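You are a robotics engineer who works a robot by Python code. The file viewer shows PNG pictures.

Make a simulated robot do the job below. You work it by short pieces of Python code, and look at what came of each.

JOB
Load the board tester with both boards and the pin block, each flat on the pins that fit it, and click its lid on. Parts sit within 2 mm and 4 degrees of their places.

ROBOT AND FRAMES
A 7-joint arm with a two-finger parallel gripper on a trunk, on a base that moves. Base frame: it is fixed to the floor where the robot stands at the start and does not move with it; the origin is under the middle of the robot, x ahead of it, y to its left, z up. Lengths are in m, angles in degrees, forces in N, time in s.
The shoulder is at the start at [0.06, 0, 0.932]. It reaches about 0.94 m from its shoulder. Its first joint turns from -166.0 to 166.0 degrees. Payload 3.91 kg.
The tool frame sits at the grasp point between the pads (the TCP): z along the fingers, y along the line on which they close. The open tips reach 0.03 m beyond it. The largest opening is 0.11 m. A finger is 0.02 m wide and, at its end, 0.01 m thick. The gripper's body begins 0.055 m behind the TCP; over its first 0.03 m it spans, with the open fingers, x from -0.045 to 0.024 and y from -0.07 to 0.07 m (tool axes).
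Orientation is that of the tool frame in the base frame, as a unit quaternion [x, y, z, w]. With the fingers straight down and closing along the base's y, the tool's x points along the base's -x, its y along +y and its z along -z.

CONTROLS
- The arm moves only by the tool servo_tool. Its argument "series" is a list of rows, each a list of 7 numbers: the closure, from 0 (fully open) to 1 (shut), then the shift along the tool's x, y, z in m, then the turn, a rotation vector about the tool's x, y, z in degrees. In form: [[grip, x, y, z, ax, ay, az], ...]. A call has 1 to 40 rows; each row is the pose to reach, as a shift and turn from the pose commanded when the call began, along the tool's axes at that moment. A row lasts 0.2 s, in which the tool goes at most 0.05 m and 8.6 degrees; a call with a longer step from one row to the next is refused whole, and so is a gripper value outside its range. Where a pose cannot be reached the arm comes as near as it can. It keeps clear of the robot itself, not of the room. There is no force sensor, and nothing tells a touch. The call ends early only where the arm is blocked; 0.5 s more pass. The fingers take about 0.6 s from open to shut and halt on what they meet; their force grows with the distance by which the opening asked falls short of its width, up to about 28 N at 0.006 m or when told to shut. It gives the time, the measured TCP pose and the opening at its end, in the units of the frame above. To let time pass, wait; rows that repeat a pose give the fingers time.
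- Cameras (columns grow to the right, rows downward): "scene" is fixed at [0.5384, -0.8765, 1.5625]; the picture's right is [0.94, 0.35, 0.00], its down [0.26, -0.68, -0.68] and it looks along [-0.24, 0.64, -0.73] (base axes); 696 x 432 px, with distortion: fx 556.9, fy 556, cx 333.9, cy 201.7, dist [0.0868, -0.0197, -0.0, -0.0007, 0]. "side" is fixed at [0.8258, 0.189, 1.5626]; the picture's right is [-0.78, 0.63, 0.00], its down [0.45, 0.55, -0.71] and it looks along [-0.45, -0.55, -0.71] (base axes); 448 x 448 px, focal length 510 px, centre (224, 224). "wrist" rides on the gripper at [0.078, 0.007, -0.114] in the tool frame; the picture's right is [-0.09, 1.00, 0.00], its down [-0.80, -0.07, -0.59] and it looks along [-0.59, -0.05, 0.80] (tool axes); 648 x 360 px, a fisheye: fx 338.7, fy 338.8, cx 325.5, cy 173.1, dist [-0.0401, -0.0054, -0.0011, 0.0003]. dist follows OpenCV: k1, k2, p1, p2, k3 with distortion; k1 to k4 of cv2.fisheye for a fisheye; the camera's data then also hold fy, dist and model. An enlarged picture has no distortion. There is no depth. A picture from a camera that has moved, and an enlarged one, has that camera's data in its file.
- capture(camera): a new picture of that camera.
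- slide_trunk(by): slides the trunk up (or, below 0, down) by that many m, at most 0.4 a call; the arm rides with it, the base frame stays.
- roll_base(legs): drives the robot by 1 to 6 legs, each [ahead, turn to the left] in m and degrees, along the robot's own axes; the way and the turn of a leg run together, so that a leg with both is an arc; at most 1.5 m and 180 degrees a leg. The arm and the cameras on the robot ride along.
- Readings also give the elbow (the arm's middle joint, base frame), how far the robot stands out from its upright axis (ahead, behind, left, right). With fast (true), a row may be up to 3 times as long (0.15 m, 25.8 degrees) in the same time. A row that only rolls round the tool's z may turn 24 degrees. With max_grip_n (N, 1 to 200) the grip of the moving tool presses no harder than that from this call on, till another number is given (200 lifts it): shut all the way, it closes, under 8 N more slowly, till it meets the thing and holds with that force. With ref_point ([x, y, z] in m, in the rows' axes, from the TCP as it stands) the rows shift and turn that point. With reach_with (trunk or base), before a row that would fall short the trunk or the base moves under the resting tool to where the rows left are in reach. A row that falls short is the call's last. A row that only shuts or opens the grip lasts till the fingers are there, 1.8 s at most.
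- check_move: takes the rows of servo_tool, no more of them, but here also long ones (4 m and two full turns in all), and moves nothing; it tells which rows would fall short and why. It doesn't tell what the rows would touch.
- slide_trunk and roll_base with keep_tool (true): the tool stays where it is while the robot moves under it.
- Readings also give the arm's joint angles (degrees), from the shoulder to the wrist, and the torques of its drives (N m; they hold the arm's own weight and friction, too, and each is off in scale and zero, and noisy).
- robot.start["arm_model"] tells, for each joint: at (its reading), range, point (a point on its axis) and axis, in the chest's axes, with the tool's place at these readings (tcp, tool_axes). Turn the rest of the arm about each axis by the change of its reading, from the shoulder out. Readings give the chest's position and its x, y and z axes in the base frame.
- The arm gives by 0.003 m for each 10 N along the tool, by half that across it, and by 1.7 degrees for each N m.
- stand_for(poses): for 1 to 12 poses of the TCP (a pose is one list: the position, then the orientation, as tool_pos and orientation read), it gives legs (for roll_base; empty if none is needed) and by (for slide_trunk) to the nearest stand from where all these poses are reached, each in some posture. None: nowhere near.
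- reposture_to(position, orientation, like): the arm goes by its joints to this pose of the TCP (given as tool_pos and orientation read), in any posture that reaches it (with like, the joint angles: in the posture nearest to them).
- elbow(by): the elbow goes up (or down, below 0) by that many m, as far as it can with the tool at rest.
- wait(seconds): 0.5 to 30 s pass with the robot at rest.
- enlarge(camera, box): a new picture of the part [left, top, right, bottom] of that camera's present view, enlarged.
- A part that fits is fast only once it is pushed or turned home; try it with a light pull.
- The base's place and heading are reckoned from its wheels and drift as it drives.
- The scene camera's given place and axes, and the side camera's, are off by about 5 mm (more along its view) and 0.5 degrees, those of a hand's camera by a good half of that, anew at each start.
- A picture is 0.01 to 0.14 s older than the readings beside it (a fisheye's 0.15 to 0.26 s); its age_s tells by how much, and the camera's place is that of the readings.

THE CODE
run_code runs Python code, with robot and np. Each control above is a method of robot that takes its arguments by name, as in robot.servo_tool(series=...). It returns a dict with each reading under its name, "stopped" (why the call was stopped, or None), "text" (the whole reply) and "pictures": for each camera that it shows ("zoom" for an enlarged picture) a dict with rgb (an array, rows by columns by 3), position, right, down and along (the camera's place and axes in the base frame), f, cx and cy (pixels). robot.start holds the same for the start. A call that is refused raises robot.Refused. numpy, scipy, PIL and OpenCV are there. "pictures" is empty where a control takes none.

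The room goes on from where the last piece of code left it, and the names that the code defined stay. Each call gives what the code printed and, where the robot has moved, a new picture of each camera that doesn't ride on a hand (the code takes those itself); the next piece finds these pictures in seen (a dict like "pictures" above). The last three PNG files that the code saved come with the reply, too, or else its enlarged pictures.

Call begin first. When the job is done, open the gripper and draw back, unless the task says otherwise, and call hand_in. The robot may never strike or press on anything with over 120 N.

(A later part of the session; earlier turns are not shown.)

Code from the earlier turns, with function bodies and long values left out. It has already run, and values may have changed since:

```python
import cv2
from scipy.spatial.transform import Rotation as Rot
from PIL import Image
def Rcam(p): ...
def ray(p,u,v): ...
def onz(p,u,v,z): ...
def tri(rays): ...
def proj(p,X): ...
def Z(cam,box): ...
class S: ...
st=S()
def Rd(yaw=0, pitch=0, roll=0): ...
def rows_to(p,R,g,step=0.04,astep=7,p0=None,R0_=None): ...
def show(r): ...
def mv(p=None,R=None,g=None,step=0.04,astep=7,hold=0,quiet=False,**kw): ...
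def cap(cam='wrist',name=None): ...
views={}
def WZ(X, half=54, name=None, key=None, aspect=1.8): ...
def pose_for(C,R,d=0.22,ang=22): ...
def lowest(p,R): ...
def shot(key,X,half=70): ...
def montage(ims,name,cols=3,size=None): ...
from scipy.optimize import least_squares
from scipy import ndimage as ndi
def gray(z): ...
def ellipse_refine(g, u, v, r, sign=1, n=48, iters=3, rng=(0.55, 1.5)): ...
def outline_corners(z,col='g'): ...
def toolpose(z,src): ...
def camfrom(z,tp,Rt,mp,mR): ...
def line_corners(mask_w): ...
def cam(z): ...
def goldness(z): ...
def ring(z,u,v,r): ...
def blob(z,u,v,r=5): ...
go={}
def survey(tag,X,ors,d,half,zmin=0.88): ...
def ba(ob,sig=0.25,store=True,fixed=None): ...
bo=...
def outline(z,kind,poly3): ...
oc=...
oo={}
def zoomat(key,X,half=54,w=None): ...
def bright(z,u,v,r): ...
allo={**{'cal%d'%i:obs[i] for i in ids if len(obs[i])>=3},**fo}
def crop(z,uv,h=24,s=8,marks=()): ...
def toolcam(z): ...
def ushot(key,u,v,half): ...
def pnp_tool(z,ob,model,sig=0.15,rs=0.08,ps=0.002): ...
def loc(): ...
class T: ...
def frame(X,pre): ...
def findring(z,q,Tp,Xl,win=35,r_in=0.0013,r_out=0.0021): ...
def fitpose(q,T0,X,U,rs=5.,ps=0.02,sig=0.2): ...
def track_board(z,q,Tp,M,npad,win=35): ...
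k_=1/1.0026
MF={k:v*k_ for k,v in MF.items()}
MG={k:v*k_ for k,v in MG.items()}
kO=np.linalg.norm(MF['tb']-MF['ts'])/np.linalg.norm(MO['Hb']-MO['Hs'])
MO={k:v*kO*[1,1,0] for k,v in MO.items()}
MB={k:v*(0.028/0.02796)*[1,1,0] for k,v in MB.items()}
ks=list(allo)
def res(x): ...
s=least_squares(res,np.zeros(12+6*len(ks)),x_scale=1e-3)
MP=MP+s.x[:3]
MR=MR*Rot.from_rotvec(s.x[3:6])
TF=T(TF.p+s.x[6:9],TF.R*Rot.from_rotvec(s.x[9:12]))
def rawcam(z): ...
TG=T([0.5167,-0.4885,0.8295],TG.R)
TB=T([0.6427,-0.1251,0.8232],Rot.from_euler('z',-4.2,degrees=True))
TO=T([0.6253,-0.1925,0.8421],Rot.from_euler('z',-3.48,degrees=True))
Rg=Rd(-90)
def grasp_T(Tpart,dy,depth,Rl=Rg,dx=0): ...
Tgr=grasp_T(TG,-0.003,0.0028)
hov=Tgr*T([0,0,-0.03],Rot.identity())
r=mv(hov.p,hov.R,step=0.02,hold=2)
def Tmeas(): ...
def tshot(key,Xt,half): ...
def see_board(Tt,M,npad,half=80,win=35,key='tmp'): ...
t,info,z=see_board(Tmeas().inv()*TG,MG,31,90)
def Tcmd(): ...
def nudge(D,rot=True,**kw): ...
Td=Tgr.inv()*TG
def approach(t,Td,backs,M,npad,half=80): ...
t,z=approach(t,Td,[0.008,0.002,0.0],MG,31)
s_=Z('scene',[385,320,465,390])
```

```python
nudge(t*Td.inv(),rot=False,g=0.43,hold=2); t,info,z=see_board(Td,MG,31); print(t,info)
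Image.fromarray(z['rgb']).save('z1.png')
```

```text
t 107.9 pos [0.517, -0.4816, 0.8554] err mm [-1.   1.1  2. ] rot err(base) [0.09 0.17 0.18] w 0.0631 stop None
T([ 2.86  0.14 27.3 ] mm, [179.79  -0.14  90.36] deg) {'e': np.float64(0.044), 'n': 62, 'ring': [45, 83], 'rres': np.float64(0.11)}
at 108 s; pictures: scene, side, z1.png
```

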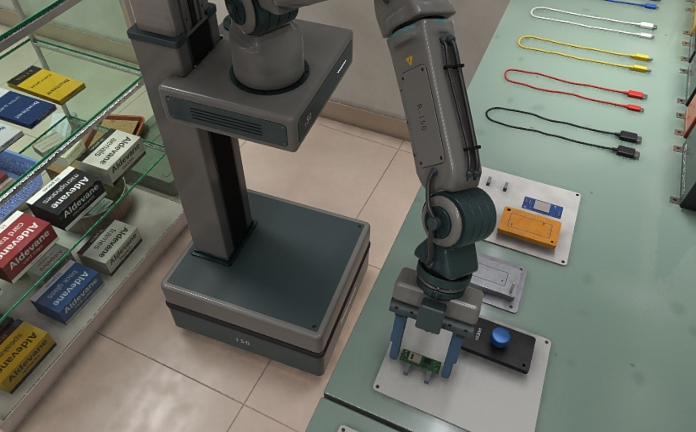

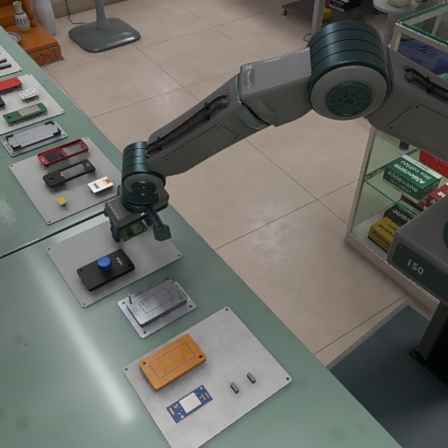

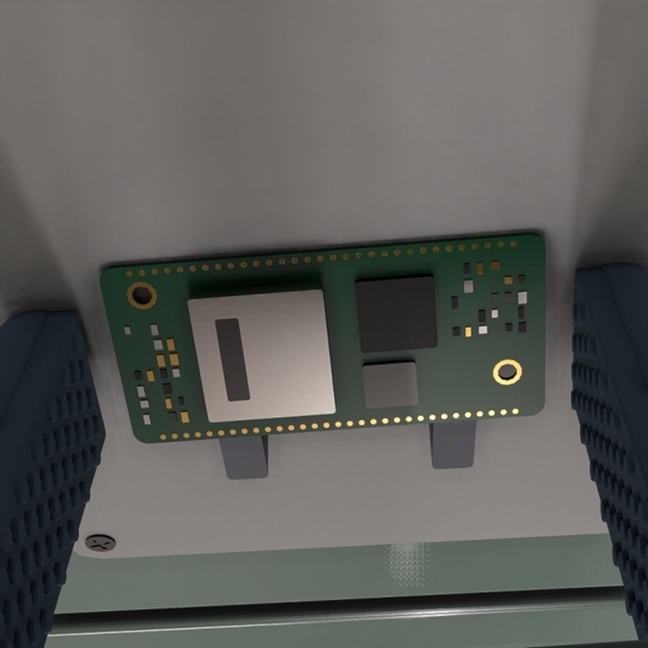

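```python
r=mv(g=1.0,hold=3,max_grip_n=7); t,info,z=see_board(Td,MG,31); print(t,info)
r=mv(g=1.0,hold=3,max_grip_n=14); t,info,z=see_board(t,MG,31); print(t,info)
Image.fromarray(z['rgb']).save('z1.png')
```

```text
t 109.5 pos [0.5173, -0.4806, 0.8555] err mm [-0.7  2.1  2.1] rot err(base) [0.09 0.17 0.18] w 0.0557 stop None
T([ 3.71 -0.06 27.12] mm, [-178.06   -1.09   90.92] deg) {'e': np.float64(0.04), 'n': 62, 'ring': [54, 62], 'rres': np.float64(0.09)}
t 110.4 pos [0.5173, -0.4805, 0.8555] err mm [-0.7  2.2  2.1] rot err(base) [0.02 0.24 0.08] w 0.0553 stop None
T([ 3.71 -0.06 27.11] mm, [-178.07   -1.09   90.93] deg) {'e': np.float64(0.037), 'n': 62, 'ring': [56, 66], 'rres': np.float64(0.11)}
at 110 s; pictures: scene, side, z1.png
```

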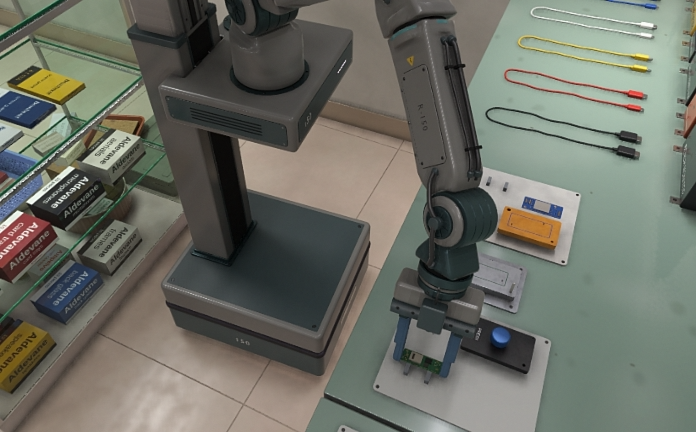

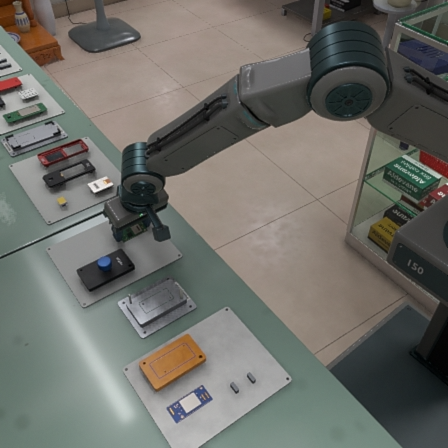

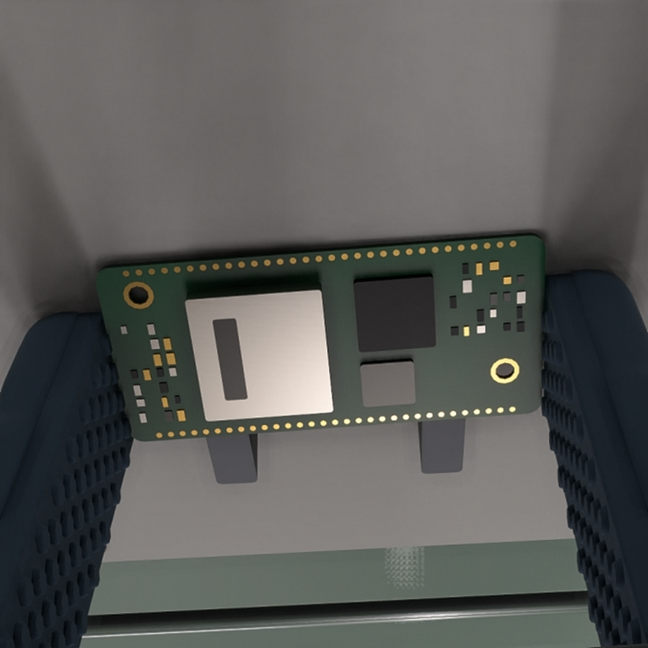

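```python
nudge(T([0,0,-0.006],Rot.identity()),step=0.002); nudge(T([0,0,-0.04],Rot.identity()),step=0.012)
tg,info,z=see_board(t,MG,31); print(tg,info)
def tool_for(Tpart_target,t): return Tpart_target*t.inv()
TFl=T(TF.p,Rot.from_euler('z',TF.R.as_euler('xyz')[2]))
n=tool_for(TFl*T([0,0,0.06],Rot.identity()),tg)
mv([0.53,-0.44,0.93],n.R,step=0.02,astep=4); mv(n.p,n.R,step=0.025)
n=tool_for(TFl*T([0,0,0.032],Rot.identity()),tg); mv(n.p,n.R,step=0.01,hold=2)
tg,info,z=see_board(tg,MG,31); print(tg,info)
z=tshot('tmp',[0.008,0,0.035],115); Image.fromarray(z['rgb']).save('z1.png')
```

```text
t 111.5 pos [0.518, -0.479, 0.8593] err mm [-0.1  1.4  0.4] rot err(base) [0.02 0.24 0.08] w 0.0553 stop None
t 112.7 pos [0.5163, -0.4639, 0.8962] err mm [-1.9  0.8  0.5] rot err(base) [0.02 0.24 0.08] w 0.0553 stop None
T([ 3.72 -0.06 27.1 ] mm, [-178.07   -1.09   90.92] deg) {'e': np.float64(0.038), 'n': 62, 'ring': [48, 70], 'rres': np.float64(0.11)}
t 114.3 pos [0.5273, -0.4395, 0.9321] err mm [-2.7  0.5  2.1] rot err(base) [-0.06 -0.2  -0.04] w 0.0553 stop None
t 115.9 pos [0.5776, -0.3133, 0.9219] err mm [-0.3 -0.5 -0.4] rot err(base) [ 0.11  0.12 -0.2 ] w 0.0553 stop None
t 116.9 pos [0.5774, -0.3128, 0.8939] err mm [-0.5  0.  -0.4] rot err(base) [ 0.11  0.12 -0.2 ] w 0.0553 stop None
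T([ 3.71 -0.06 27.12] mm, [-178.09   -1.08   90.92] deg) {'e': np.float64(0.04), 'n': 62, 'ring': [80, 88], 'rres': np.float64(0.1)}
at 117 s; pictures: scene, side, z1.png
```

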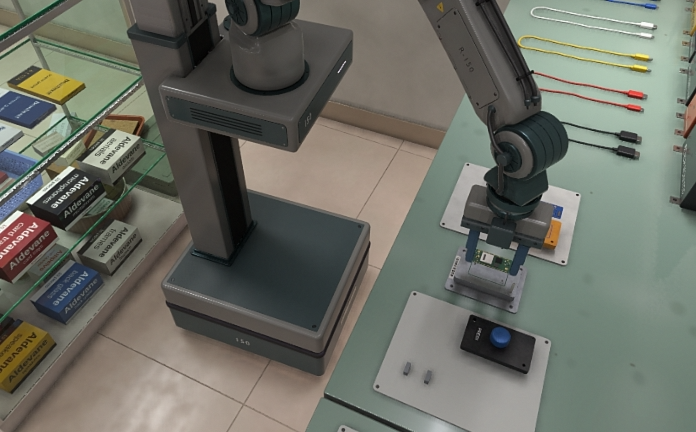

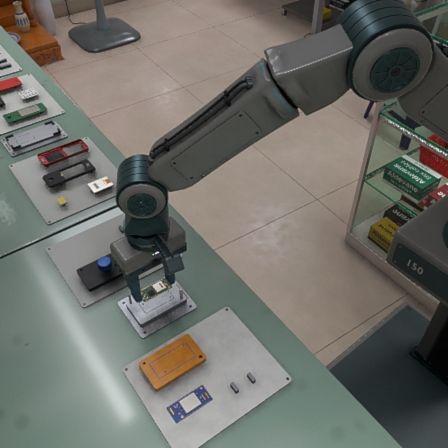

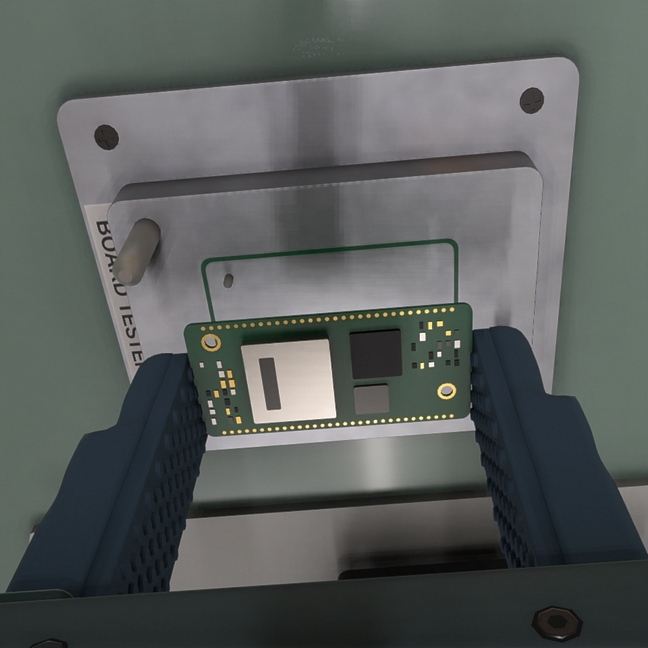

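```python
def finddisc(z,q,Tp,Xl,r,win=25,sign=1,g=None):
    g=gray(z) if g is None else g; c=proj(q,Tp(Xl))[0]
    J=(proj(q,Tp(Xl+np.array([[1e-3,0,0],[0,1e-3,0]])))-c).T/1e-3; Ji=np.linalg.inv(J)
    h=int(np.abs(J).sum(1).max()*r*1.5)+1; Y,X=np.mgrid[-h:h+1,-h:h+1]; rr=np.hypot(*(np.tensordot(Ji,np.array([X,Y]),1)))
    pos=((rr>r*1.08)&(rr<r*1.4)).astype(np.float32); neg=(rr<r*0.92).astype(np.float32)
    K=sign*(pos/pos.sum()-neg/neg.sum()); resp=cv2.filter2D(g.astype(np.float32),-1,K.astype(np.float32))
    Y,X=np.mgrid[:g.shape[0],:g.shape[1]]; resp[(X-c[0])**2+(Y-c[1])**2>win**2]=-1e3
    v,u=np.unravel_index(resp.argmax(),resp.shape)
    uv,ab,e=ellipse_refine(g,u,v,np.sqrt(abs(np.linalg.det(J)))*r,sign,rng=(0.7,1.3))
    return uv,float(resp.max()),e,np.sqrt(ab[0]*ab[1])/np.sqrt(abs(np.linalg.det(J)))
def see_fix(z,names=('sB','sC'),verbose=False):
    q=toolcam(z); Tp=Tmeas().inv()*TF; X=[];U=[]
    for n in names:
        uv,rs_,e,rad=finddisc(z,q,Tp,MF[n],0.0025)
        if verbose or e>0.25: print(n,uv,round(rs_),round(e,2),round(rad*1000,2))
        X.append(MF[n]);U.append(uv)
    t,e=fitpose(q,Tp,np.array(X),np.array(U),rs=np.array([0.05,0.05,0.5]),ps=0.003,sig=0.1)
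    return t
def overlay(z,Tp,pts,name=None,col=(255,0,0),im=None):
    im=z['rgb'].copy() if im is None else im
    for u,v in proj(toolcam(z),Tp(np.array(pts))): cv2.drawMarker(im,(int(round(u)),int(round(v))),col,cv2.MARKER_CROSS,7,1)
    if name: Image.fromarray(im).save(name)
    return im
def state_g():
    global tg
    z=tshot('tmp',[0.014,0,0.035],120); tf=see_fix(z)
    tg,info,z2=see_board(tg,MG,31,key='tmp2')
    b=tf.inv()*tg
    print('board in fix',b,'h1',((b(MG['h1'])-MF['t1'])*1000).round(2),'h2',((b(MG['h2'])-MF['t2'])*1000).round(2),'inhand',tg.p*1000)
    return tf,b,z,z2
tf=see_fix(z,verbose=True); print(Tmeas()*tf)
def goto_rel(tf,t,target,gain=1.0,rot=True,**kw):
    D=tf*target*t.inv()    # tool motion in tool frame
    if not rot:
        D=T(tf(target.p)-t.p,Rot.identity())
    return nudge(T(D.p*gain,Rot.from_rotvec(D.R.as_rotvec()*gain)),quiet=True,**kw)
I3=Rot.identity()
tf,b,z,z2=state_g()
for h in (0.018,0.0095):
    goto_rel(tf,tg,T([0,0,h],I3),step=0.005,hold=2); tf,b,z,z2=state_g()
overlay(z,tf,list(MF.values()),'z1.png')
```

```text
sB [106.0341 136.8974] 84 0.11 2.58
sC [531.4014 100.1973] 93 0.08 2.57
T([ 578.18 -310.46  834.46] mm, [-0.02  0.09 -3.53] deg)
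board in fix T([-0.33  0.44 32.23] mm, [ 0.11  0.03 -0.16] deg) h1 [-0.31  0.49 27.64] h2 [-0.35  0.37 27.61] inhand [ 3.7076 -0.0637 27.1157]
board in fix T([ 0.16  0.72 18.79] mm, [ 0.1   0.03 -0.16] deg) h1 [ 0.18  0.77 14.2 ] h2 [ 0.14  0.65 14.16] inhand [ 3.705  -0.0623 27.1215]
board in fix T([-0.98 -0.05  8.64] mm, [-0.46 -0.23  0.37] deg) h1 [-1.04 -0.22  3.86] h2 [-0.94  0.09  4.18] inhand [ 3.7054 -0.0628 27.12  ]
at 119 s; pictures: scene, side, z1.png
```

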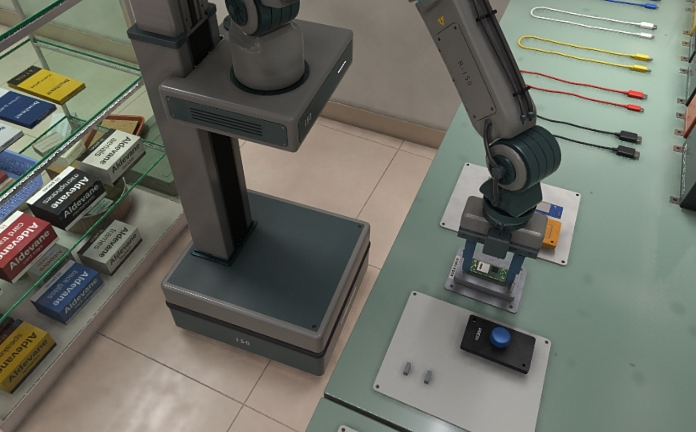

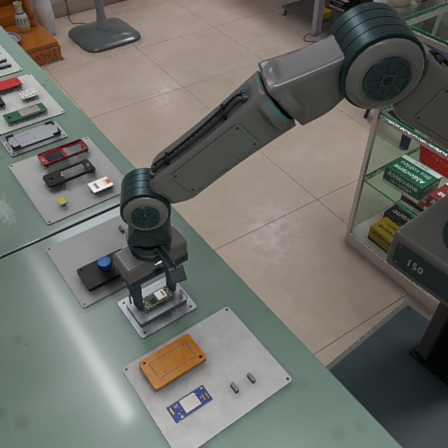

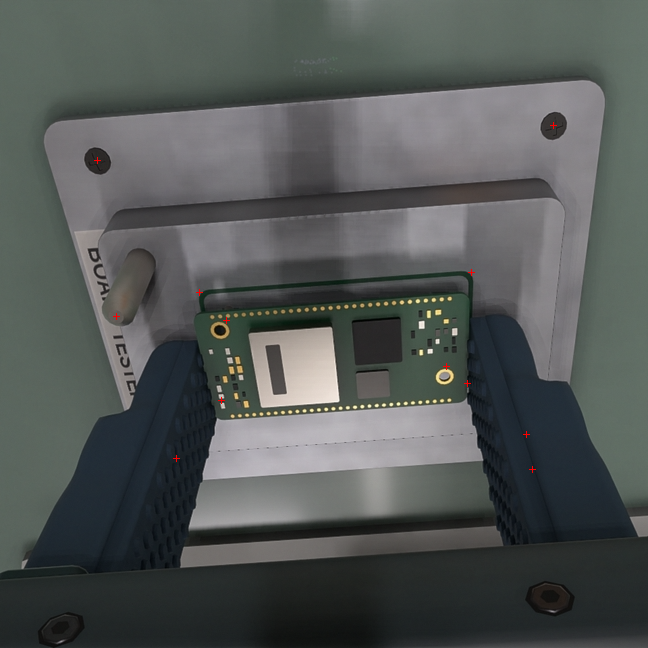

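```python
def herr(b,M,hs,Mt,ps): return max(np.linalg.norm((b(M[h])-Mt[p])[:2]) for h,p in zip(hs,ps))
for it in range(10):
    e=herr(b,MG,('h1','h2'),MF,('t1','t2'))
    if e<0.00035 and b.p[2]<0.0080: break
    goto_rel(tf,tg,T([0,0,0.0074],I3),gain=0.6,rot=False,hold=2); tf,b,z,z2=state_g()
print(e); Image.fromarray(z2['rgb']).save('z1.png')
```

```text
board in fix T([-0.87 -0.31  8.6 ] mm, [-0.46 -0.22  0.36] deg) h1 [-0.93 -0.48  3.82] h2 [-0.84 -0.18  4.13] inhand [ 3.7078 -0.0595 27.1168]
board in fix T([0.17 0.09 7.12] mm, [-0.46 -0.21  0.36] deg) h1 [ 0.11 -0.07  2.35] h2 [0.21 0.22 2.65] inhand [ 3.7044 -0.0612 27.1248]
0.00030525667704259083
at 120 s; pictures: scene, side, z1.png
```

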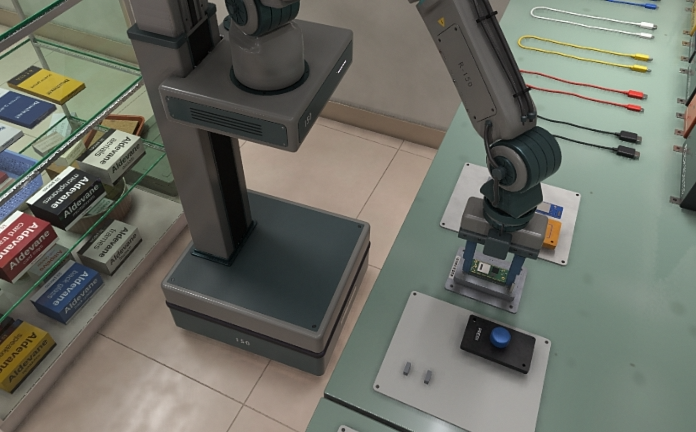

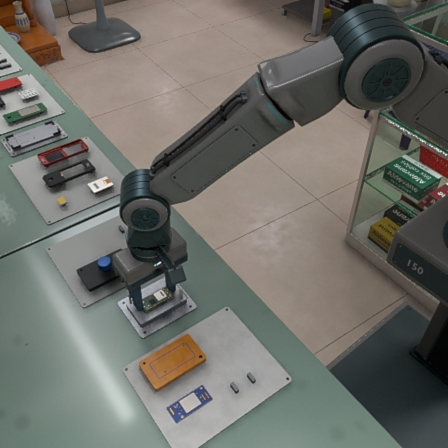

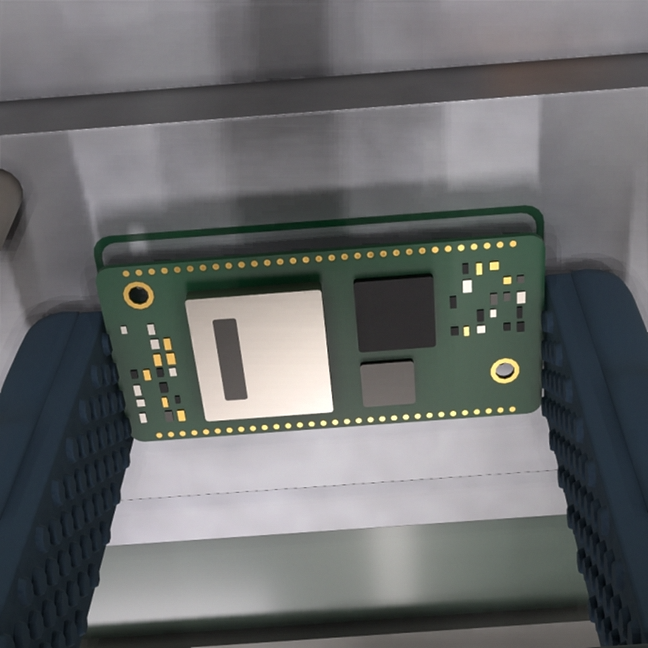

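```python
mv(st.p+[0,0,-0.0025],step=0.001,hold=2); tf,b,z,z2=state_g(); print(tg)
Image.fromarray(z2['rgb']).save('z1.png')
```

```text
t 121.4 pos [0.5787, -0.3117, 0.8674] err mm [-0.4  2.1  0.6] rot err(base) [-0.26 -0.05  0.12] w 0.0553 stop None
board in fix T([ 0.2  -0.05  5.  ] mm, [-0.46 -0.21  0.35] deg) h1 [ 0.14 -0.21  0.23] h2 [0.24 0.09 0.53] inhand [ 3.7049 -0.06   27.121 ]
T([ 3.7  -0.06 27.12] mm, [-178.09   -1.09   90.91] deg)
at 121 s; pictures: scene, side, z1.png
```

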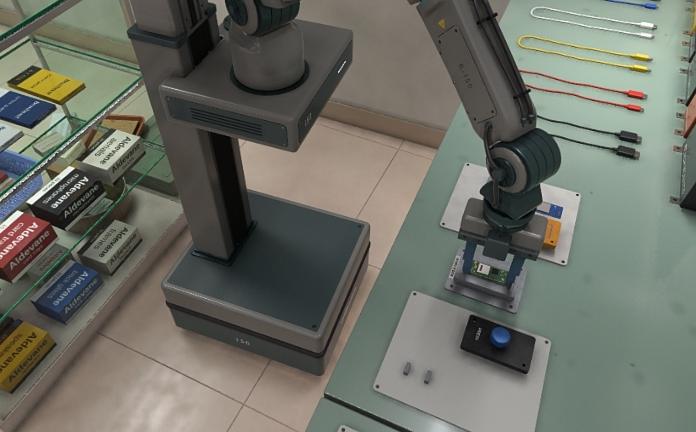

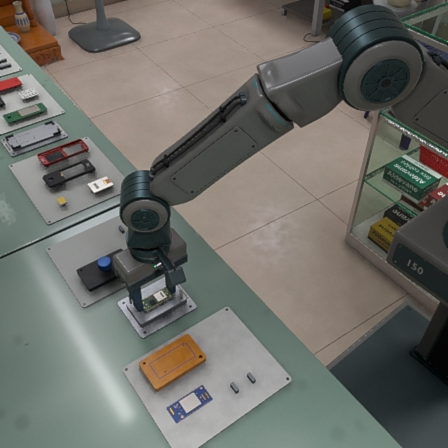

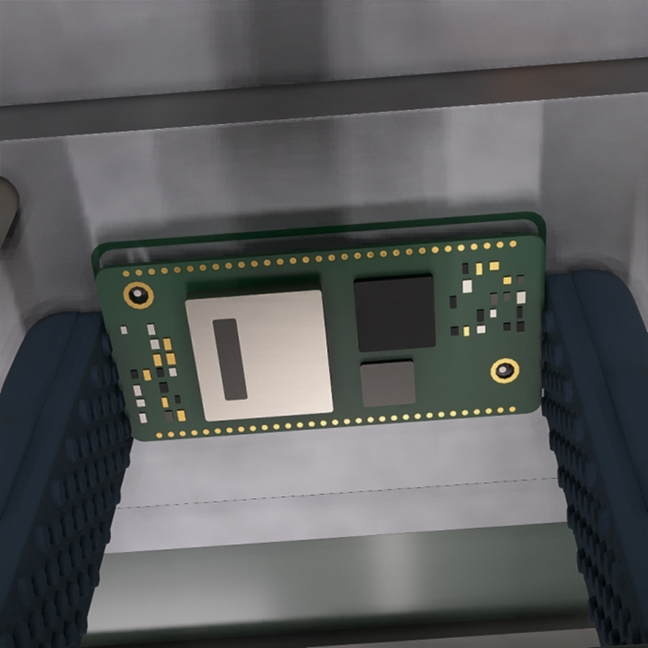

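```python
mv(st.p+[0,0,-0.0017],step=0.001,hold=2); tf,b,z,z2=state_g()
mv(g=0.42,hold=3)
mv(st.p+[0,0,0.004],step=0.002); mv(st.p+[0,0,0.04],step=0.012,hold=1)
z=shot('tmp',TF.p+[0,0.01,0],100); tf=see_fix(z)
t,info,z2=see_board(tf*T([0,0,0.0016],I3),MG,31,70); print(tf.inv()*t,info)
Image.fromarray(z2['rgb']).save('z1.png')
s_=Z('scene',[440,235,540,315]); Image.fromarray(s_['rgb']).save('z2.png')
```

```text
t 122.3 pos [0.5791, -0.3117, 0.867] err mm [0.  2.1 1.9] rot err(base) [-0.25  0.11  0.11] w 0.0553 stop None
board in fix T([0.57 0.01 4.57] mm, [-0.46 -0.05  0.32] deg) h1 [ 0.52 -0.14 -0.13] h2 [0.61 0.13 0.04] inhand [ 3.7071 -0.0709 27.1188]
t 123.5 pos [0.5776, -0.3126, 0.8668] err mm [-1.5  1.2  1.7] rot err(base) [-0.09  0.27 -0.05] w 0.0644 stop None
t 124.5 pos [0.5783, -0.313, 0.8703] err mm [-0.8  0.8  1.2] rot err(base) [-0.01  0.02  0.04] w 0.0644 stop None
t 125.9 pos [0.5794, -0.3128, 0.9107] err mm [0.3 1.  1.6] rot err(base) [-0.17  0.02  0.03] w 0.0644 stop None
T([-0.31 -0.08  0.69] mm, [-0.16 -0.01  0.22] deg) {'e': np.float64(0.034), 'n': 62, 'ring': [63, 62], 'rres': np.float64(0.4)}
at 126 s; pictures: scene, side, z1.png, z2.png
```

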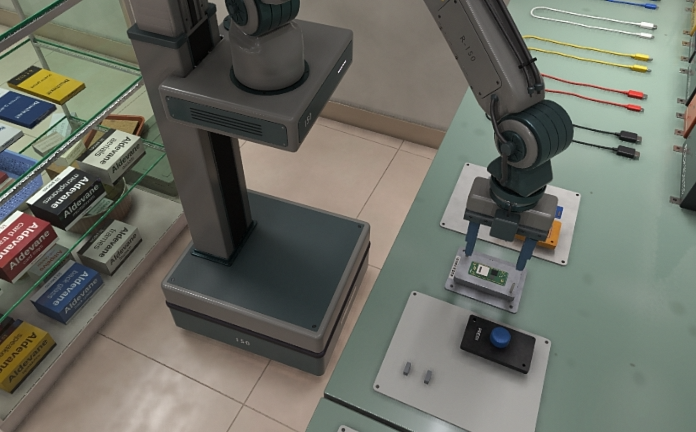

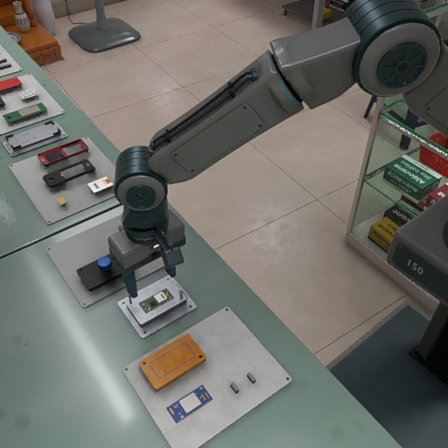

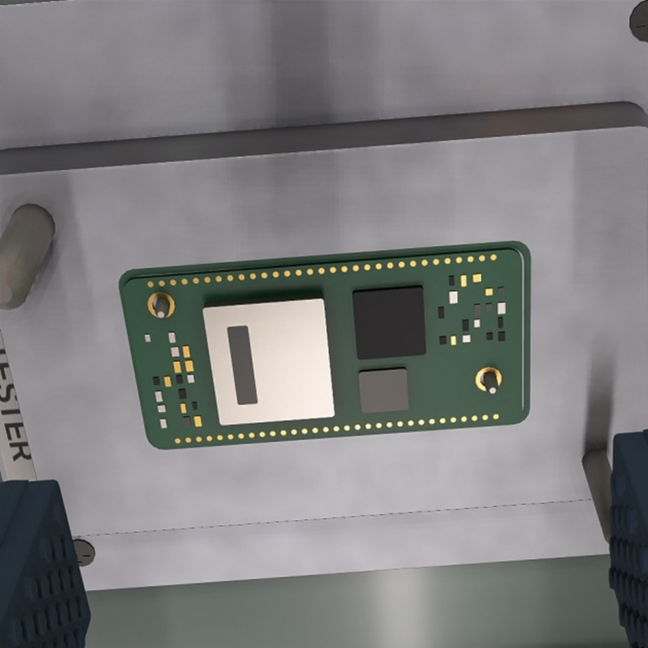

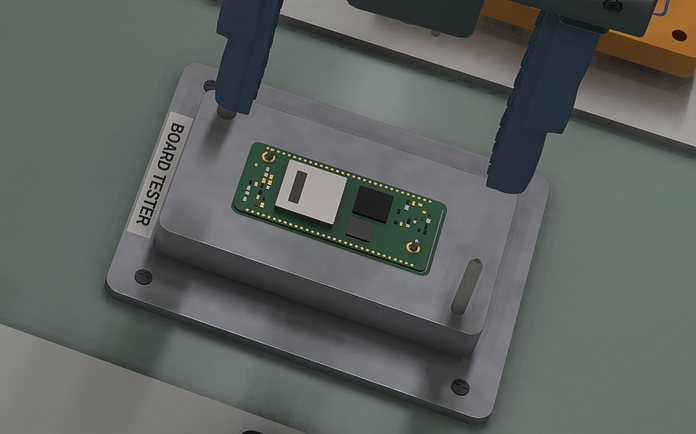

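```python
def ortho(z,q,Tp,zl,xr,yr,s=6):
    xs=np.arange(xr[0],xr[1],1/s); ys=np.arange(yr[1],yr[0],-1/s); X,Y=np.meshgrid(xs,ys)
    uv=proj(q,Tp(np.c_[X.ravel(),Y.ravel(),np.full(X.size,zl)]/1000)).astype(np.float32)
    return cv2.remap(z['rgb'],uv[:,0].reshape(X.shape),uv[:,1].reshape(X.shape),cv2.INTER_CUBIC)
def onplane(q,Tp,uv,axis,val):
    o,d=ray(q,*uv); o=Tp.inv()(o); d=Tp.R.inv().apply(d); return (o+d*(val-o[axis])/d[axis])*1000
TOv={k:fitpose(rawcam(views[k]),TO,np.array([MO[n] for n in oo[k]]),np.array(list(oo[k].values())),rs=0.2)[0] for k in oo}
q=rawcam(views['o1']); print('o1 near top edge',onplane(q,TOv['o1'],(300,163.5),2,0),'far',onplane(q,TOv['o1'],(310,484),2,0),'left',onplane(q,TOv['o1'],(160,340),2,0),'right',onplane(q,TOv['o1'],(446,340),2,0))
print('bottom',onplane(q,TOv['o1'],(300,122),0,-0.045))
q=rawcam(views['o3']); print('o3 top',onplane(q,TOv['o3'],(330,229),2,0),'bottom',onplane(q,TOv['o3'],(330,202),1,0.027))
for n in('t1','t2'):
    X=tri([(TOv[k].inv()(o),TOv[k].R.inv().apply(d)) for k in oc for o,d in [ray(rawcam(views[k]),oc[k][n][0]%648,oc[k][n][1]%648)]]); print(n,X[0]*1000,X[1])
print({k:(v*1000).round(2) for k,v in MB.items()})
lc={'l0':dict(Hb=(402,163,17),Hs=(216,527,9)),'l1':dict(Hb=(1062,220,16),Hs=(870,480,8)),'l2':dict(Hb=(389,824,17),Hs=(215,1159,9)),'l3':dict(Hb=(783,878,17),Hs=(1076,1126,9))}
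ML={'Hb':MO['Hb'],'Hs':MO['Hs']}; TLv={}
for k,cl in lc.items():
    z=views[k]; U=[(cl[n][0]%648,cl[n][1]%648) for n in ML]
    TLv[k]=fitpose(rawcam(z),T([0.612,-0.428,0.84],TFl.R),np.array(list(ML.values())),np.array(U),rs=np.array([0.03,0.03,5]))[0]; print(k,TLv[k])
q=rawcam(views['l1']); print('lid top edge',onplane(q,TLv['l1'],(300,190),2,0),'bottom',onplane(q,TLv['l1'],(300,154),0,-0.045),'left',onplane(q,TLv['l1'],(165,350),2,0))
print('knob top',tri([(TLv[k].inv()(o),TLv[k].R.inv().apply(d)) for k,uv in (('l0',(300,398)),('l1',(307,440)),('l2',(263,403)),('l3',(299,424))) for o,d in [ray(rawcam(views[k]),*uv)]]))
```

```text
o1 near top edge [-46.9896   0.8336   0.    ] far [46.5784 -0.2855  0.    ] left [ -6.1074 -28.2902   0.    ] right [-2.2752 28.4014  0.    ]
bottom [-45.       1.1715 -12.1451]
o3 top [-3.8896 28.7715  0.    ] bottom [ -2.8775  27.     -12.709 ]
t1 [-28.0354 -10.8616   4.0716] [0.29, 0.02, 0.29, 0.09]
t2 [20.0075 11.0647  4.0267] [0.13, 0.11, 0.23, 0.27]
{'h1': array([-27.99, -11.06,  -0.  ]), 'h2': array([20.33, 11.06, -0.  ]), 'pA': array([-28.99, -14.17,   0.  ]), 'pB': array([-29.  ,  14.17,  -0.  ]), 'pC': array([28.99, 14.19,  0.  ]), 'pD': array([ 29.  , -14.19,  -0.  ])}
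l0 T([ 611.72 -428.07  840.46] mm, [-0.   -0.   -3.51] deg)
l1 T([ 612.91 -426.9   841.76] mm, [-0.   -0.   -3.59] deg)
l2 T([ 611.91 -427.4   841.78] mm, [-0.   -0.   -3.46] deg)
l3 T([ 611.65 -427.82  840.82] mm, [-0.  -0.  -3.5] deg)
lid top edge [-46.9449   0.8294   0.    ] bottom [-45.       1.1919 -11.0019] left [ -8.0486 -28.042    0.    ]
knob top (array([0.0002, 0.0002, 0.018 ]), [0.31, 0.3, 0.62, 0.33])
at 126 s; pictures: none, as the robot has not moved
```

```python
def blueness(z):
    im=z['rgb'].astype(float); return np.clip((im[...,2]-0.75*im[...,0])/(im.mean(2)+10)+0.35,0,None)
def outline_pts(z,q,Tp,M,W,n=14,w=0.0009):
    # returns list of (side a, side b, uv) measured on the centre line
    out=[]; Ws=ndi.gaussian_filter(W,0.6)
    for a_,b_ in (('oA','oB'),('oB','oC'),('oC','oD'),('oD','oA')):
        d=M[b_]-M[a_]; nn=np.array([-d[1],d[0],0]); nn/=np.linalg.norm(nn)
        for f in np.linspace(0.15,0.85,n):
            s_=np.linspace(-w,w,31); P=M[a_]+d*f+s_[:,None]*nn; uv=proj(q,Tp(P))
            if uv.min()<2 or uv.max()>645: continue
            I=ndi.map_coordinates(Ws,[uv[:,1],uv[:,0]],order=1); base=max(I[0],I[-1])
            if I.max()-base<0.25: continue
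            ww=np.clip(I-(base+I.max())/2,0,None); out.append((M[a_],M[b_],(uv*ww[:,None]).sum(0)/ww.sum()))
    return out
def see_block(Tt,half=125,key='tmp',holes=('Hb','Hs'),z=None):
    z=tshot(key,Tt.p,half) if z is None else z; q=toolcam(z); U=[];X=[]
    for n in holes:
        uv,rs_,e,rad=finddisc(z,q,Tt,MO[n],dict(Hb=0.0033,Hs=0.0023)[n],win=22,g=goldness(z)); U.append(uv);X.append(MO[n])
    X=np.array(X);U=np.array(U); t,_=fitpose(q,Tt,X,U,rs=np.array([0.1,0.1,5])); W=blueness(z)
    for w in (0.0016,0.001,0.0009):
        L_=outline_pts(z,q,t,MO,W,w=w); A=np.array([l[0] for l in L_]);B_=np.array([l[1] for l in L_]);P=np.array([l[2] for l in L_]); t0=t
        def res(e):
            tt=T(t0.p+e[:3],t0.R*Rot.from_rotvec(e[3:])); a=proj(q,tt(A)); b=proj(q,tt(B_)); d=b-a; d/=np.linalg.norm(d,axis=1)[:,None]
            return np.r_[((P-a)[:,0]*d[:,1]-(P-a)[:,1]*d[:,0])/0.2,(proj(q,tt(X))-U).ravel()/0.15]
        s=least_squares(res,np.zeros(6),x_scale=1e-3,loss='soft_l1'); t=T(t0.p+s.x[:3],t0.R*Rot.from_rotvec(s.x[3:]))
    return t,dict(n=len(L_),e=round(float(np.median(np.abs(s.fun))*0.2),3),h=np.abs(proj(q,t(X))-U).max().round(2)),z
Tgr=grasp_T(TO,0,0.0075); Td=Tgr.inv()*TO; hov=Tgr*T([0,0,-0.035],I3)
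mv([0.60,-0.25,0.93],hov.R,g=0.0); mv(hov.p,hov.R,step=0.02,hold=2)
t,info,z=see_block(Tmeas().inv()*TO,110); print(t,info,Tmeas()*t)
overlay(z,t,list(MO.values())+[[-0.028,-0.011,0.004],[0.0203,0.011,0.004]],'z1.png')
```

```text
t 126.8 pos [0.5979, -0.2518, 0.9307] err mm [-2.1 -1.8  0.7] rot err(base) [ 0.16 -0.17  0.24] w 0.1102 stop None
t 128.0 pos [0.6239, -0.194, 0.8981] err mm [-1.4 -1.5 -1.5] rot err(base) [ 0.16 -0.17  0.24] w 0.1102 stop None
T([ 0.69  1.99 56.93] mm, [179.91  -0.28  90.31] deg) {'n': 56, 'e': 0.017, 'h': np.float64(0.15)} T([ 626.1  -193.26  841.18] mm, [ 0.08  0.12 -3.55] deg)
at 128 s; pictures: scene, side, z1.png
```

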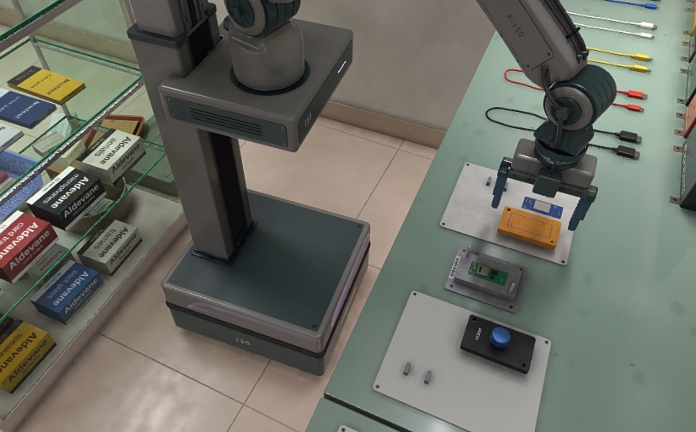

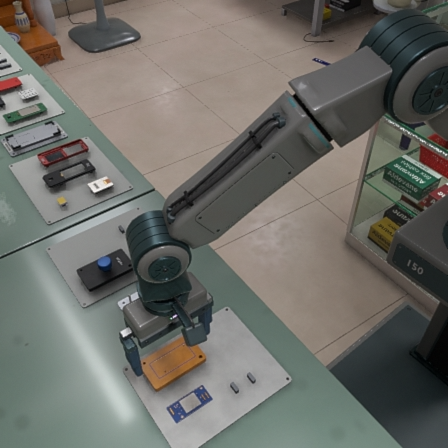

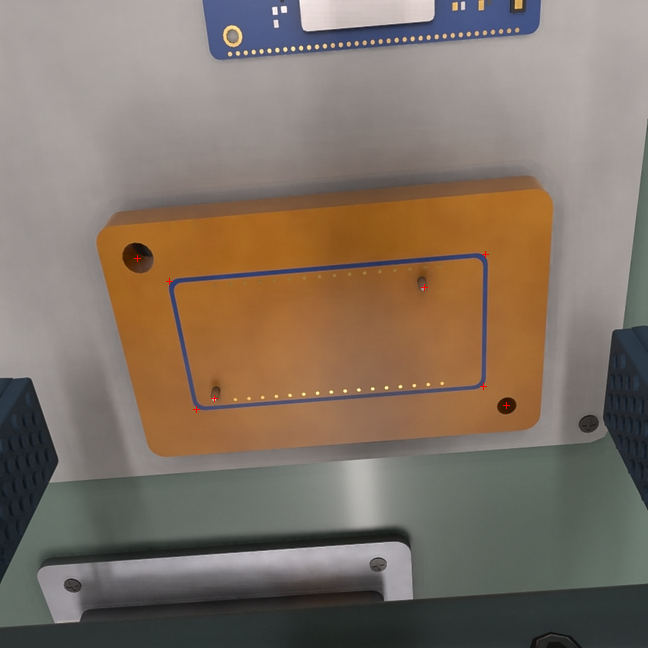

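```python
for back in (0.012,0.002,0.0):
    Tw=T([0,0,back],I3)*Td; nudge(t*Tw.inv(),rot=(back>0.01),step=0.006,hold=1,quiet=True)
    t,info,z=see_block(Tw,125); print(back,t,info)
print('want',Td); Image.fromarray(z['rgb']).save('z1.png')
```

```text
0.012 T([-0.68 -0.6  37.29] mm, [-179.92    0.11   89.79] deg) {'n': 56, 'e': 0.017, 'h': np.float64(0.15)}
0.002 T([-0.19 -1.57 23.53] mm, [-179.93    0.17   89.79] deg) {'n': 56, 'e': 0.014, 'h': np.float64(0.15)}
0.0 T([-0.16 -1.2  23.18] mm, [-179.93    0.18   89.8 ] deg) {'n': 56, 'e': 0.017, 'h': np.float64(0.16)}
want T([ 0.   0.  22.5] mm, [-180.    0.   90.] deg)
at 131 s; pictures: scene, side, z1.png
```

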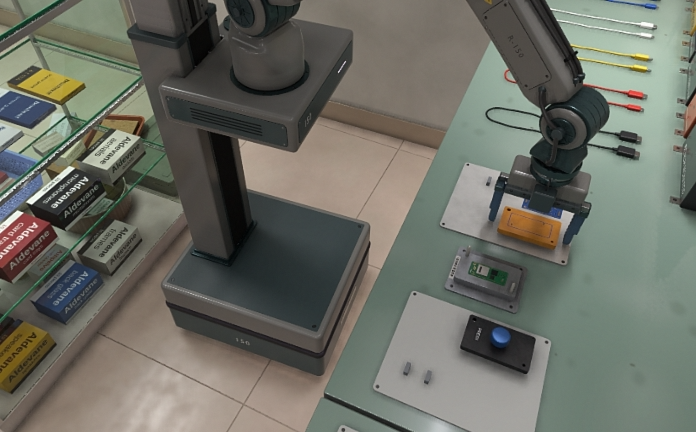

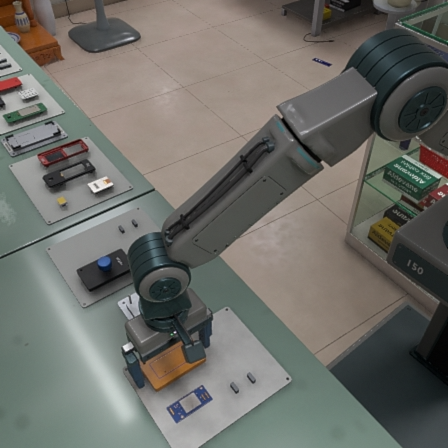

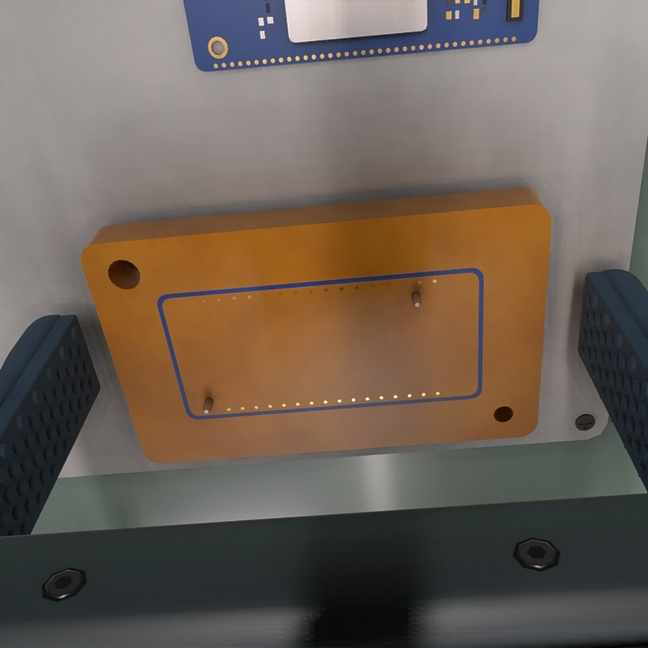

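```python
nudge(T([0,-0.0008,0.0005],I3),hold=1,g=0.08)
r=mv(g=1.0,hold=3,max_grip_n=7); r=mv(g=1.0,hold=2,max_grip_n=22)
to,info,z=see_block(Td); print(to,info)
mv(st.p+[0,0,0.008],step=0.002); mv(st.p+[0,0,0.055],step=0.012,hold=1)
to,info,z=see_block(to); print(to,info)
Image.fromarray(z['rgb']).save('z1.png')
```

```text
t 131.6 pos [0.625, -0.1916, 0.8626] err mm [ 0.7  1.  -0.3] rot err(base) [0.08 0.04 0.14] w 0.101 stop None
t 133.2 pos [0.6249, -0.1918, 0.8625] err mm [ 0.6  0.8 -0.4] rot err(base) [0.08 0.04 0.14] w 0.0943 stop None
t 133.9 pos [0.6249, -0.1917, 0.8625] err mm [ 0.6  0.9 -0.4] rot err(base) [0.08 0.04 0.14] w 0.0935 stop None
T([-0.11 -0.1  21.02] mm, [-179.93    0.12   89.89] deg) {'n': 56, 'e': 0.016, 'h': np.float64(0.11)}
t 135.3 pos [0.6249, -0.1921, 0.8708] err mm [ 0.6  0.5 -0.1] rot err(base) [0.08 0.04 0.14] w 0.0935 stop None
t 136.7 pos [0.6242, -0.1924, 0.927] err mm [-0.1  0.2  1.1] rot err(base) [0.08 0.04 0.14] w 0.0935 stop None
T([-0.09 -0.12 21.02] mm, [-179.92    0.1    89.9 ] deg) {'n': 56, 'e': 0.018, 'h': np.float64(0.28)}
at 137 s; pictures: scene, side, z1.png
```

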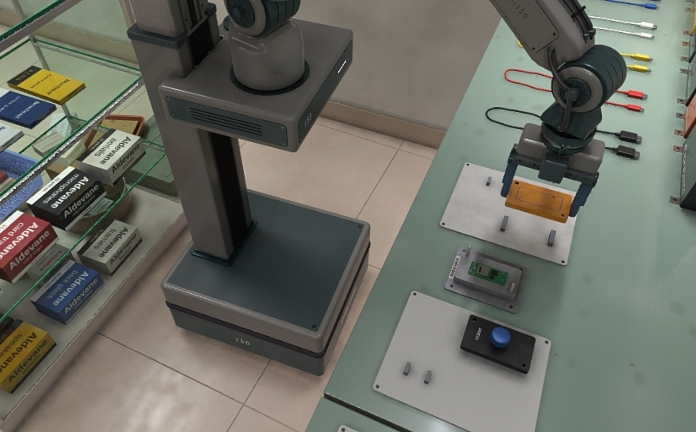

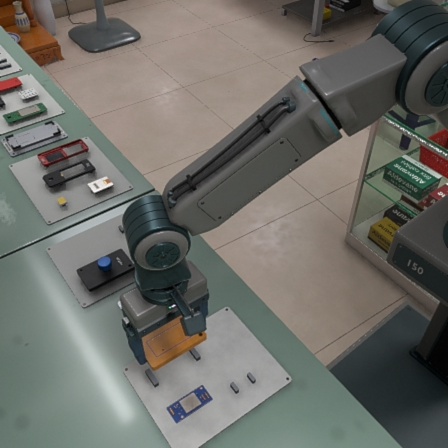

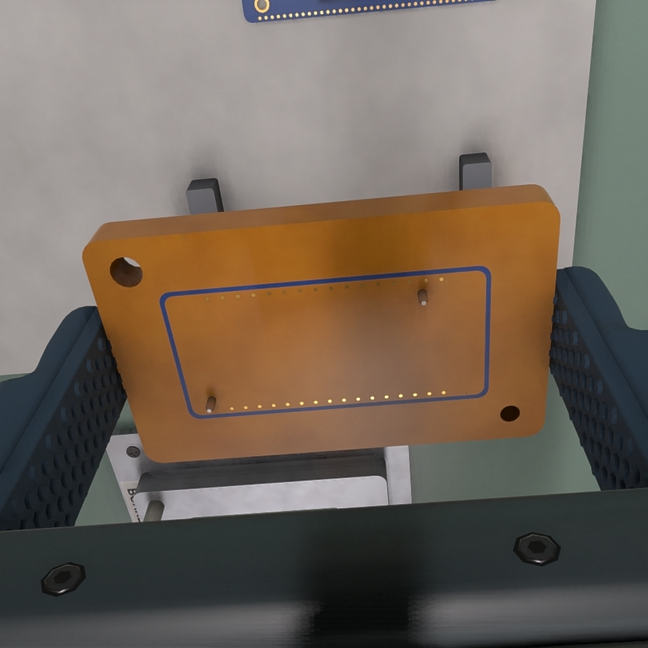

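```python
n=tool_for(TFl*T([0,0,0.068],I3),to); mv(n.p,n.R,step=0.025)
n=tool_for(TFl*T([0,0,0.050],I3),to); mv(n.p,n.R,step=0.008,hold=2)
def state_o():
    global to
    z=tshot('tmp',[0.014,0,0.03],135); tf=see_fix(z)
    to,info,_=see_block(to,z=z)
    b=tf.inv()*to
    print('block in fix',b,'Hb',((b(MO['Hb'])-MF['tb'])*1000).round(2),'Hs',((b(MO['Hs'])-MF['ts'])*1000).round(2),'inhand',to)
    return tf,b,z
tf,b,z=state_o()
goto_rel(tf,to,T([0,0,0.039],I3),step=0.004,hold=2); tf,b,z=state_o()
overlay(z,tf,list(MF.values()),'z1.png')
s_=Z('scene',[440,225,540,315]); Image.fromarray(s_['rgb']).save('z2.png')
```

```text
t 138.4 pos [0.5794, -0.3094, 0.9254] err mm [0.8 0.6 1.3] rot err(base) [ 0.09  0.22 -0.06] w 0.0935 stop None
t 139.4 pos [0.5778, -0.31, 0.9071] err mm [-0.8 -0.   1. ] rot err(base) [ 0.09  0.22 -0.06] w 0.0935 stop None
block in fix T([ 0.04  0.7  50.53] mm, [ 0.09  0.12 -0.14] deg) Hb [ 0.06  0.8  26.71] Hs [-0.03  0.63 26.47] inhand T([-0.08 -0.14 21.03] mm, [-179.92    0.12   89.89] deg)
block in fix T([-0.7  -0.17 39.09] mm, [ 0.08  0.12 -0.14] deg) Hb [-0.68 -0.07 15.27] Hs [-0.78 -0.24 15.02] inhand T([-0.08 -0.13 21.03] mm, [-179.93    0.11   89.89] deg)
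at 141 s; pictures: scene, side, z1.png, z2.png
```

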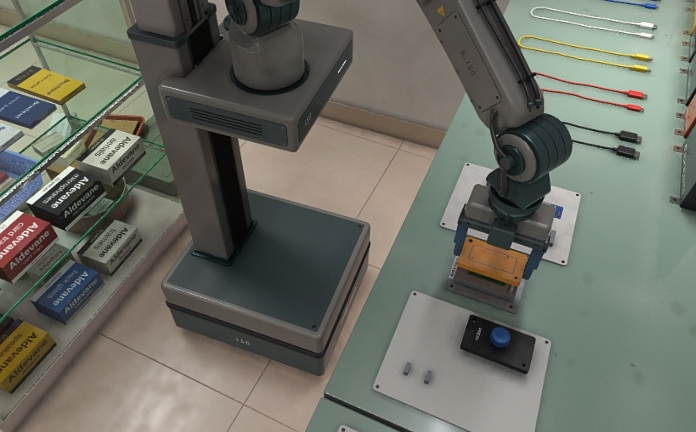

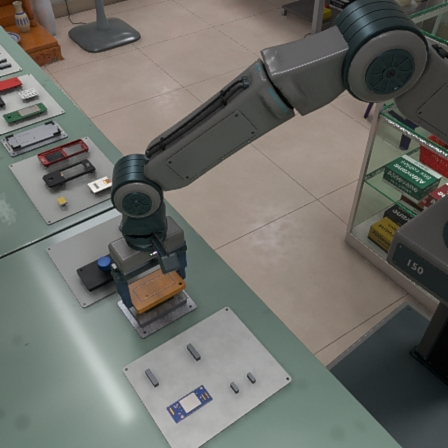

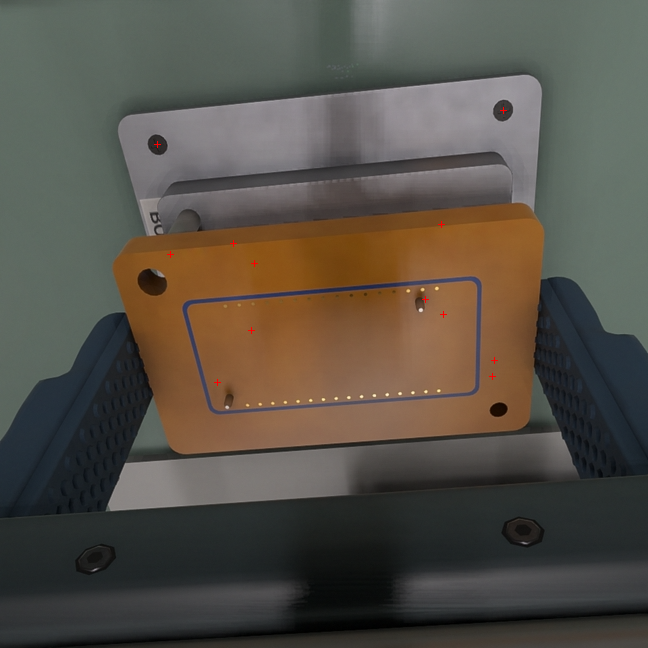

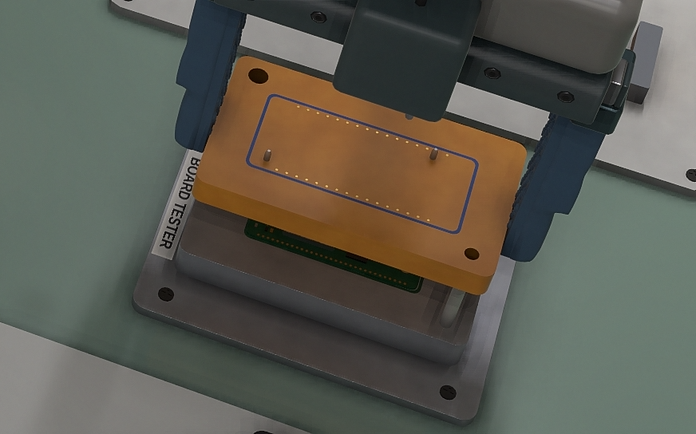

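```python
to0=to
for h in (0.036,0.0335,0.031,0.028,0.024,0.020,0.017):
    d=np.array([-b.p[0]*0.6,-b.p[1]*0.6,h-b.p[2]]); mv(st.p+TFl.R.apply(d),step=0.0015,hold=1,quiet=True)
    tf,b,z=state_o()
    if b.p[2]-h>0.002 or np.linalg.norm(to.p-to0.p)>0.0003 or (to.R*to0.R.inv()).magnitude()>np.radians(0.6): print('halt',h); break
show(st.r); Image.fromarray(z['rgb']).save('z1.png')
s_=Z('scene',[440,225,540,315]); Image.fromarray(s_['rgb']).save('z2.png')
```

```text
block in fix T([ 0.61 -0.61 37.21] mm, [ 0.08  0.12 -0.13] deg) Hb [ 0.63 -0.51 13.39] Hs [ 0.54 -0.68 13.15] inhand T([-0.08 -0.13 21.03] mm, [-179.93    0.12   89.89] deg)
block in fix T([-0.14 -0.09 33.27] mm, [ 0.09  0.12 -0.15] deg) Hb [-0.11  0.02  9.46] Hs [-0.21 -0.16  9.21] inhand T([-0.08 -0.13 21.03] mm, [-179.92    0.11   89.9 ] deg)
block in fix T([-0.46  0.33 31.06] mm, [-0.24 -0.05 -0.06] deg) Hb [-0.46  0.39  7.01] Hs [-0.5   0.32  7.23] inhand T([-0.08 -0.13 21.02] mm, [-179.93    0.11   89.9 ] deg)
block in fix T([-0.45  0.26 27.58] mm, [-0.23 -0.05 -0.04] deg) Hb [-0.46  0.3   3.53] Hs [-0.48  0.27  3.75] inhand T([-0.08 -0.13 21.03] mm, [-179.92    0.11   89.89] deg)
block in fix T([ 0.34  0.18 23.62] mm, [-0.06 -0.03 -0.03] deg) Hb [ 0.32  0.21 -0.36] Hs [ 0.31  0.19 -0.29] inhand T([-0.08 -0.14 21.03] mm, [-179.92    0.1    89.89] deg)
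block in fix T([ 0.35  0.19 20.21] mm, [-0.01 -0.22  0.06] deg) Hb [ 0.29  0.16 -3.88] Hs [ 0.35  0.26 -3.58] inhand T([-0.06 -0.17 20.97] mm, [-179.87    0.29   89.8 ] deg)
block in fix T([-0.75  0.61 21.48] mm, [10.74 -8.89  0.19] deg) Hb [-0.99  0.12 -4.62] Hs [-0.57  1.14 -0.3 ] inhand T([ 0.54 -1.27 16.6 ] mm, [-169.11    8.96   89.69] deg)
halt 0.017
t 147.0 pos [0.578, -0.3098, 0.8728] err mm [-0.8  0.9  0.8] rot err(base) [ 0.01  0.17 -0.11] w 0.0935 stop None
at 147 s; pictures: scene, side, z1.png, z2.png
```

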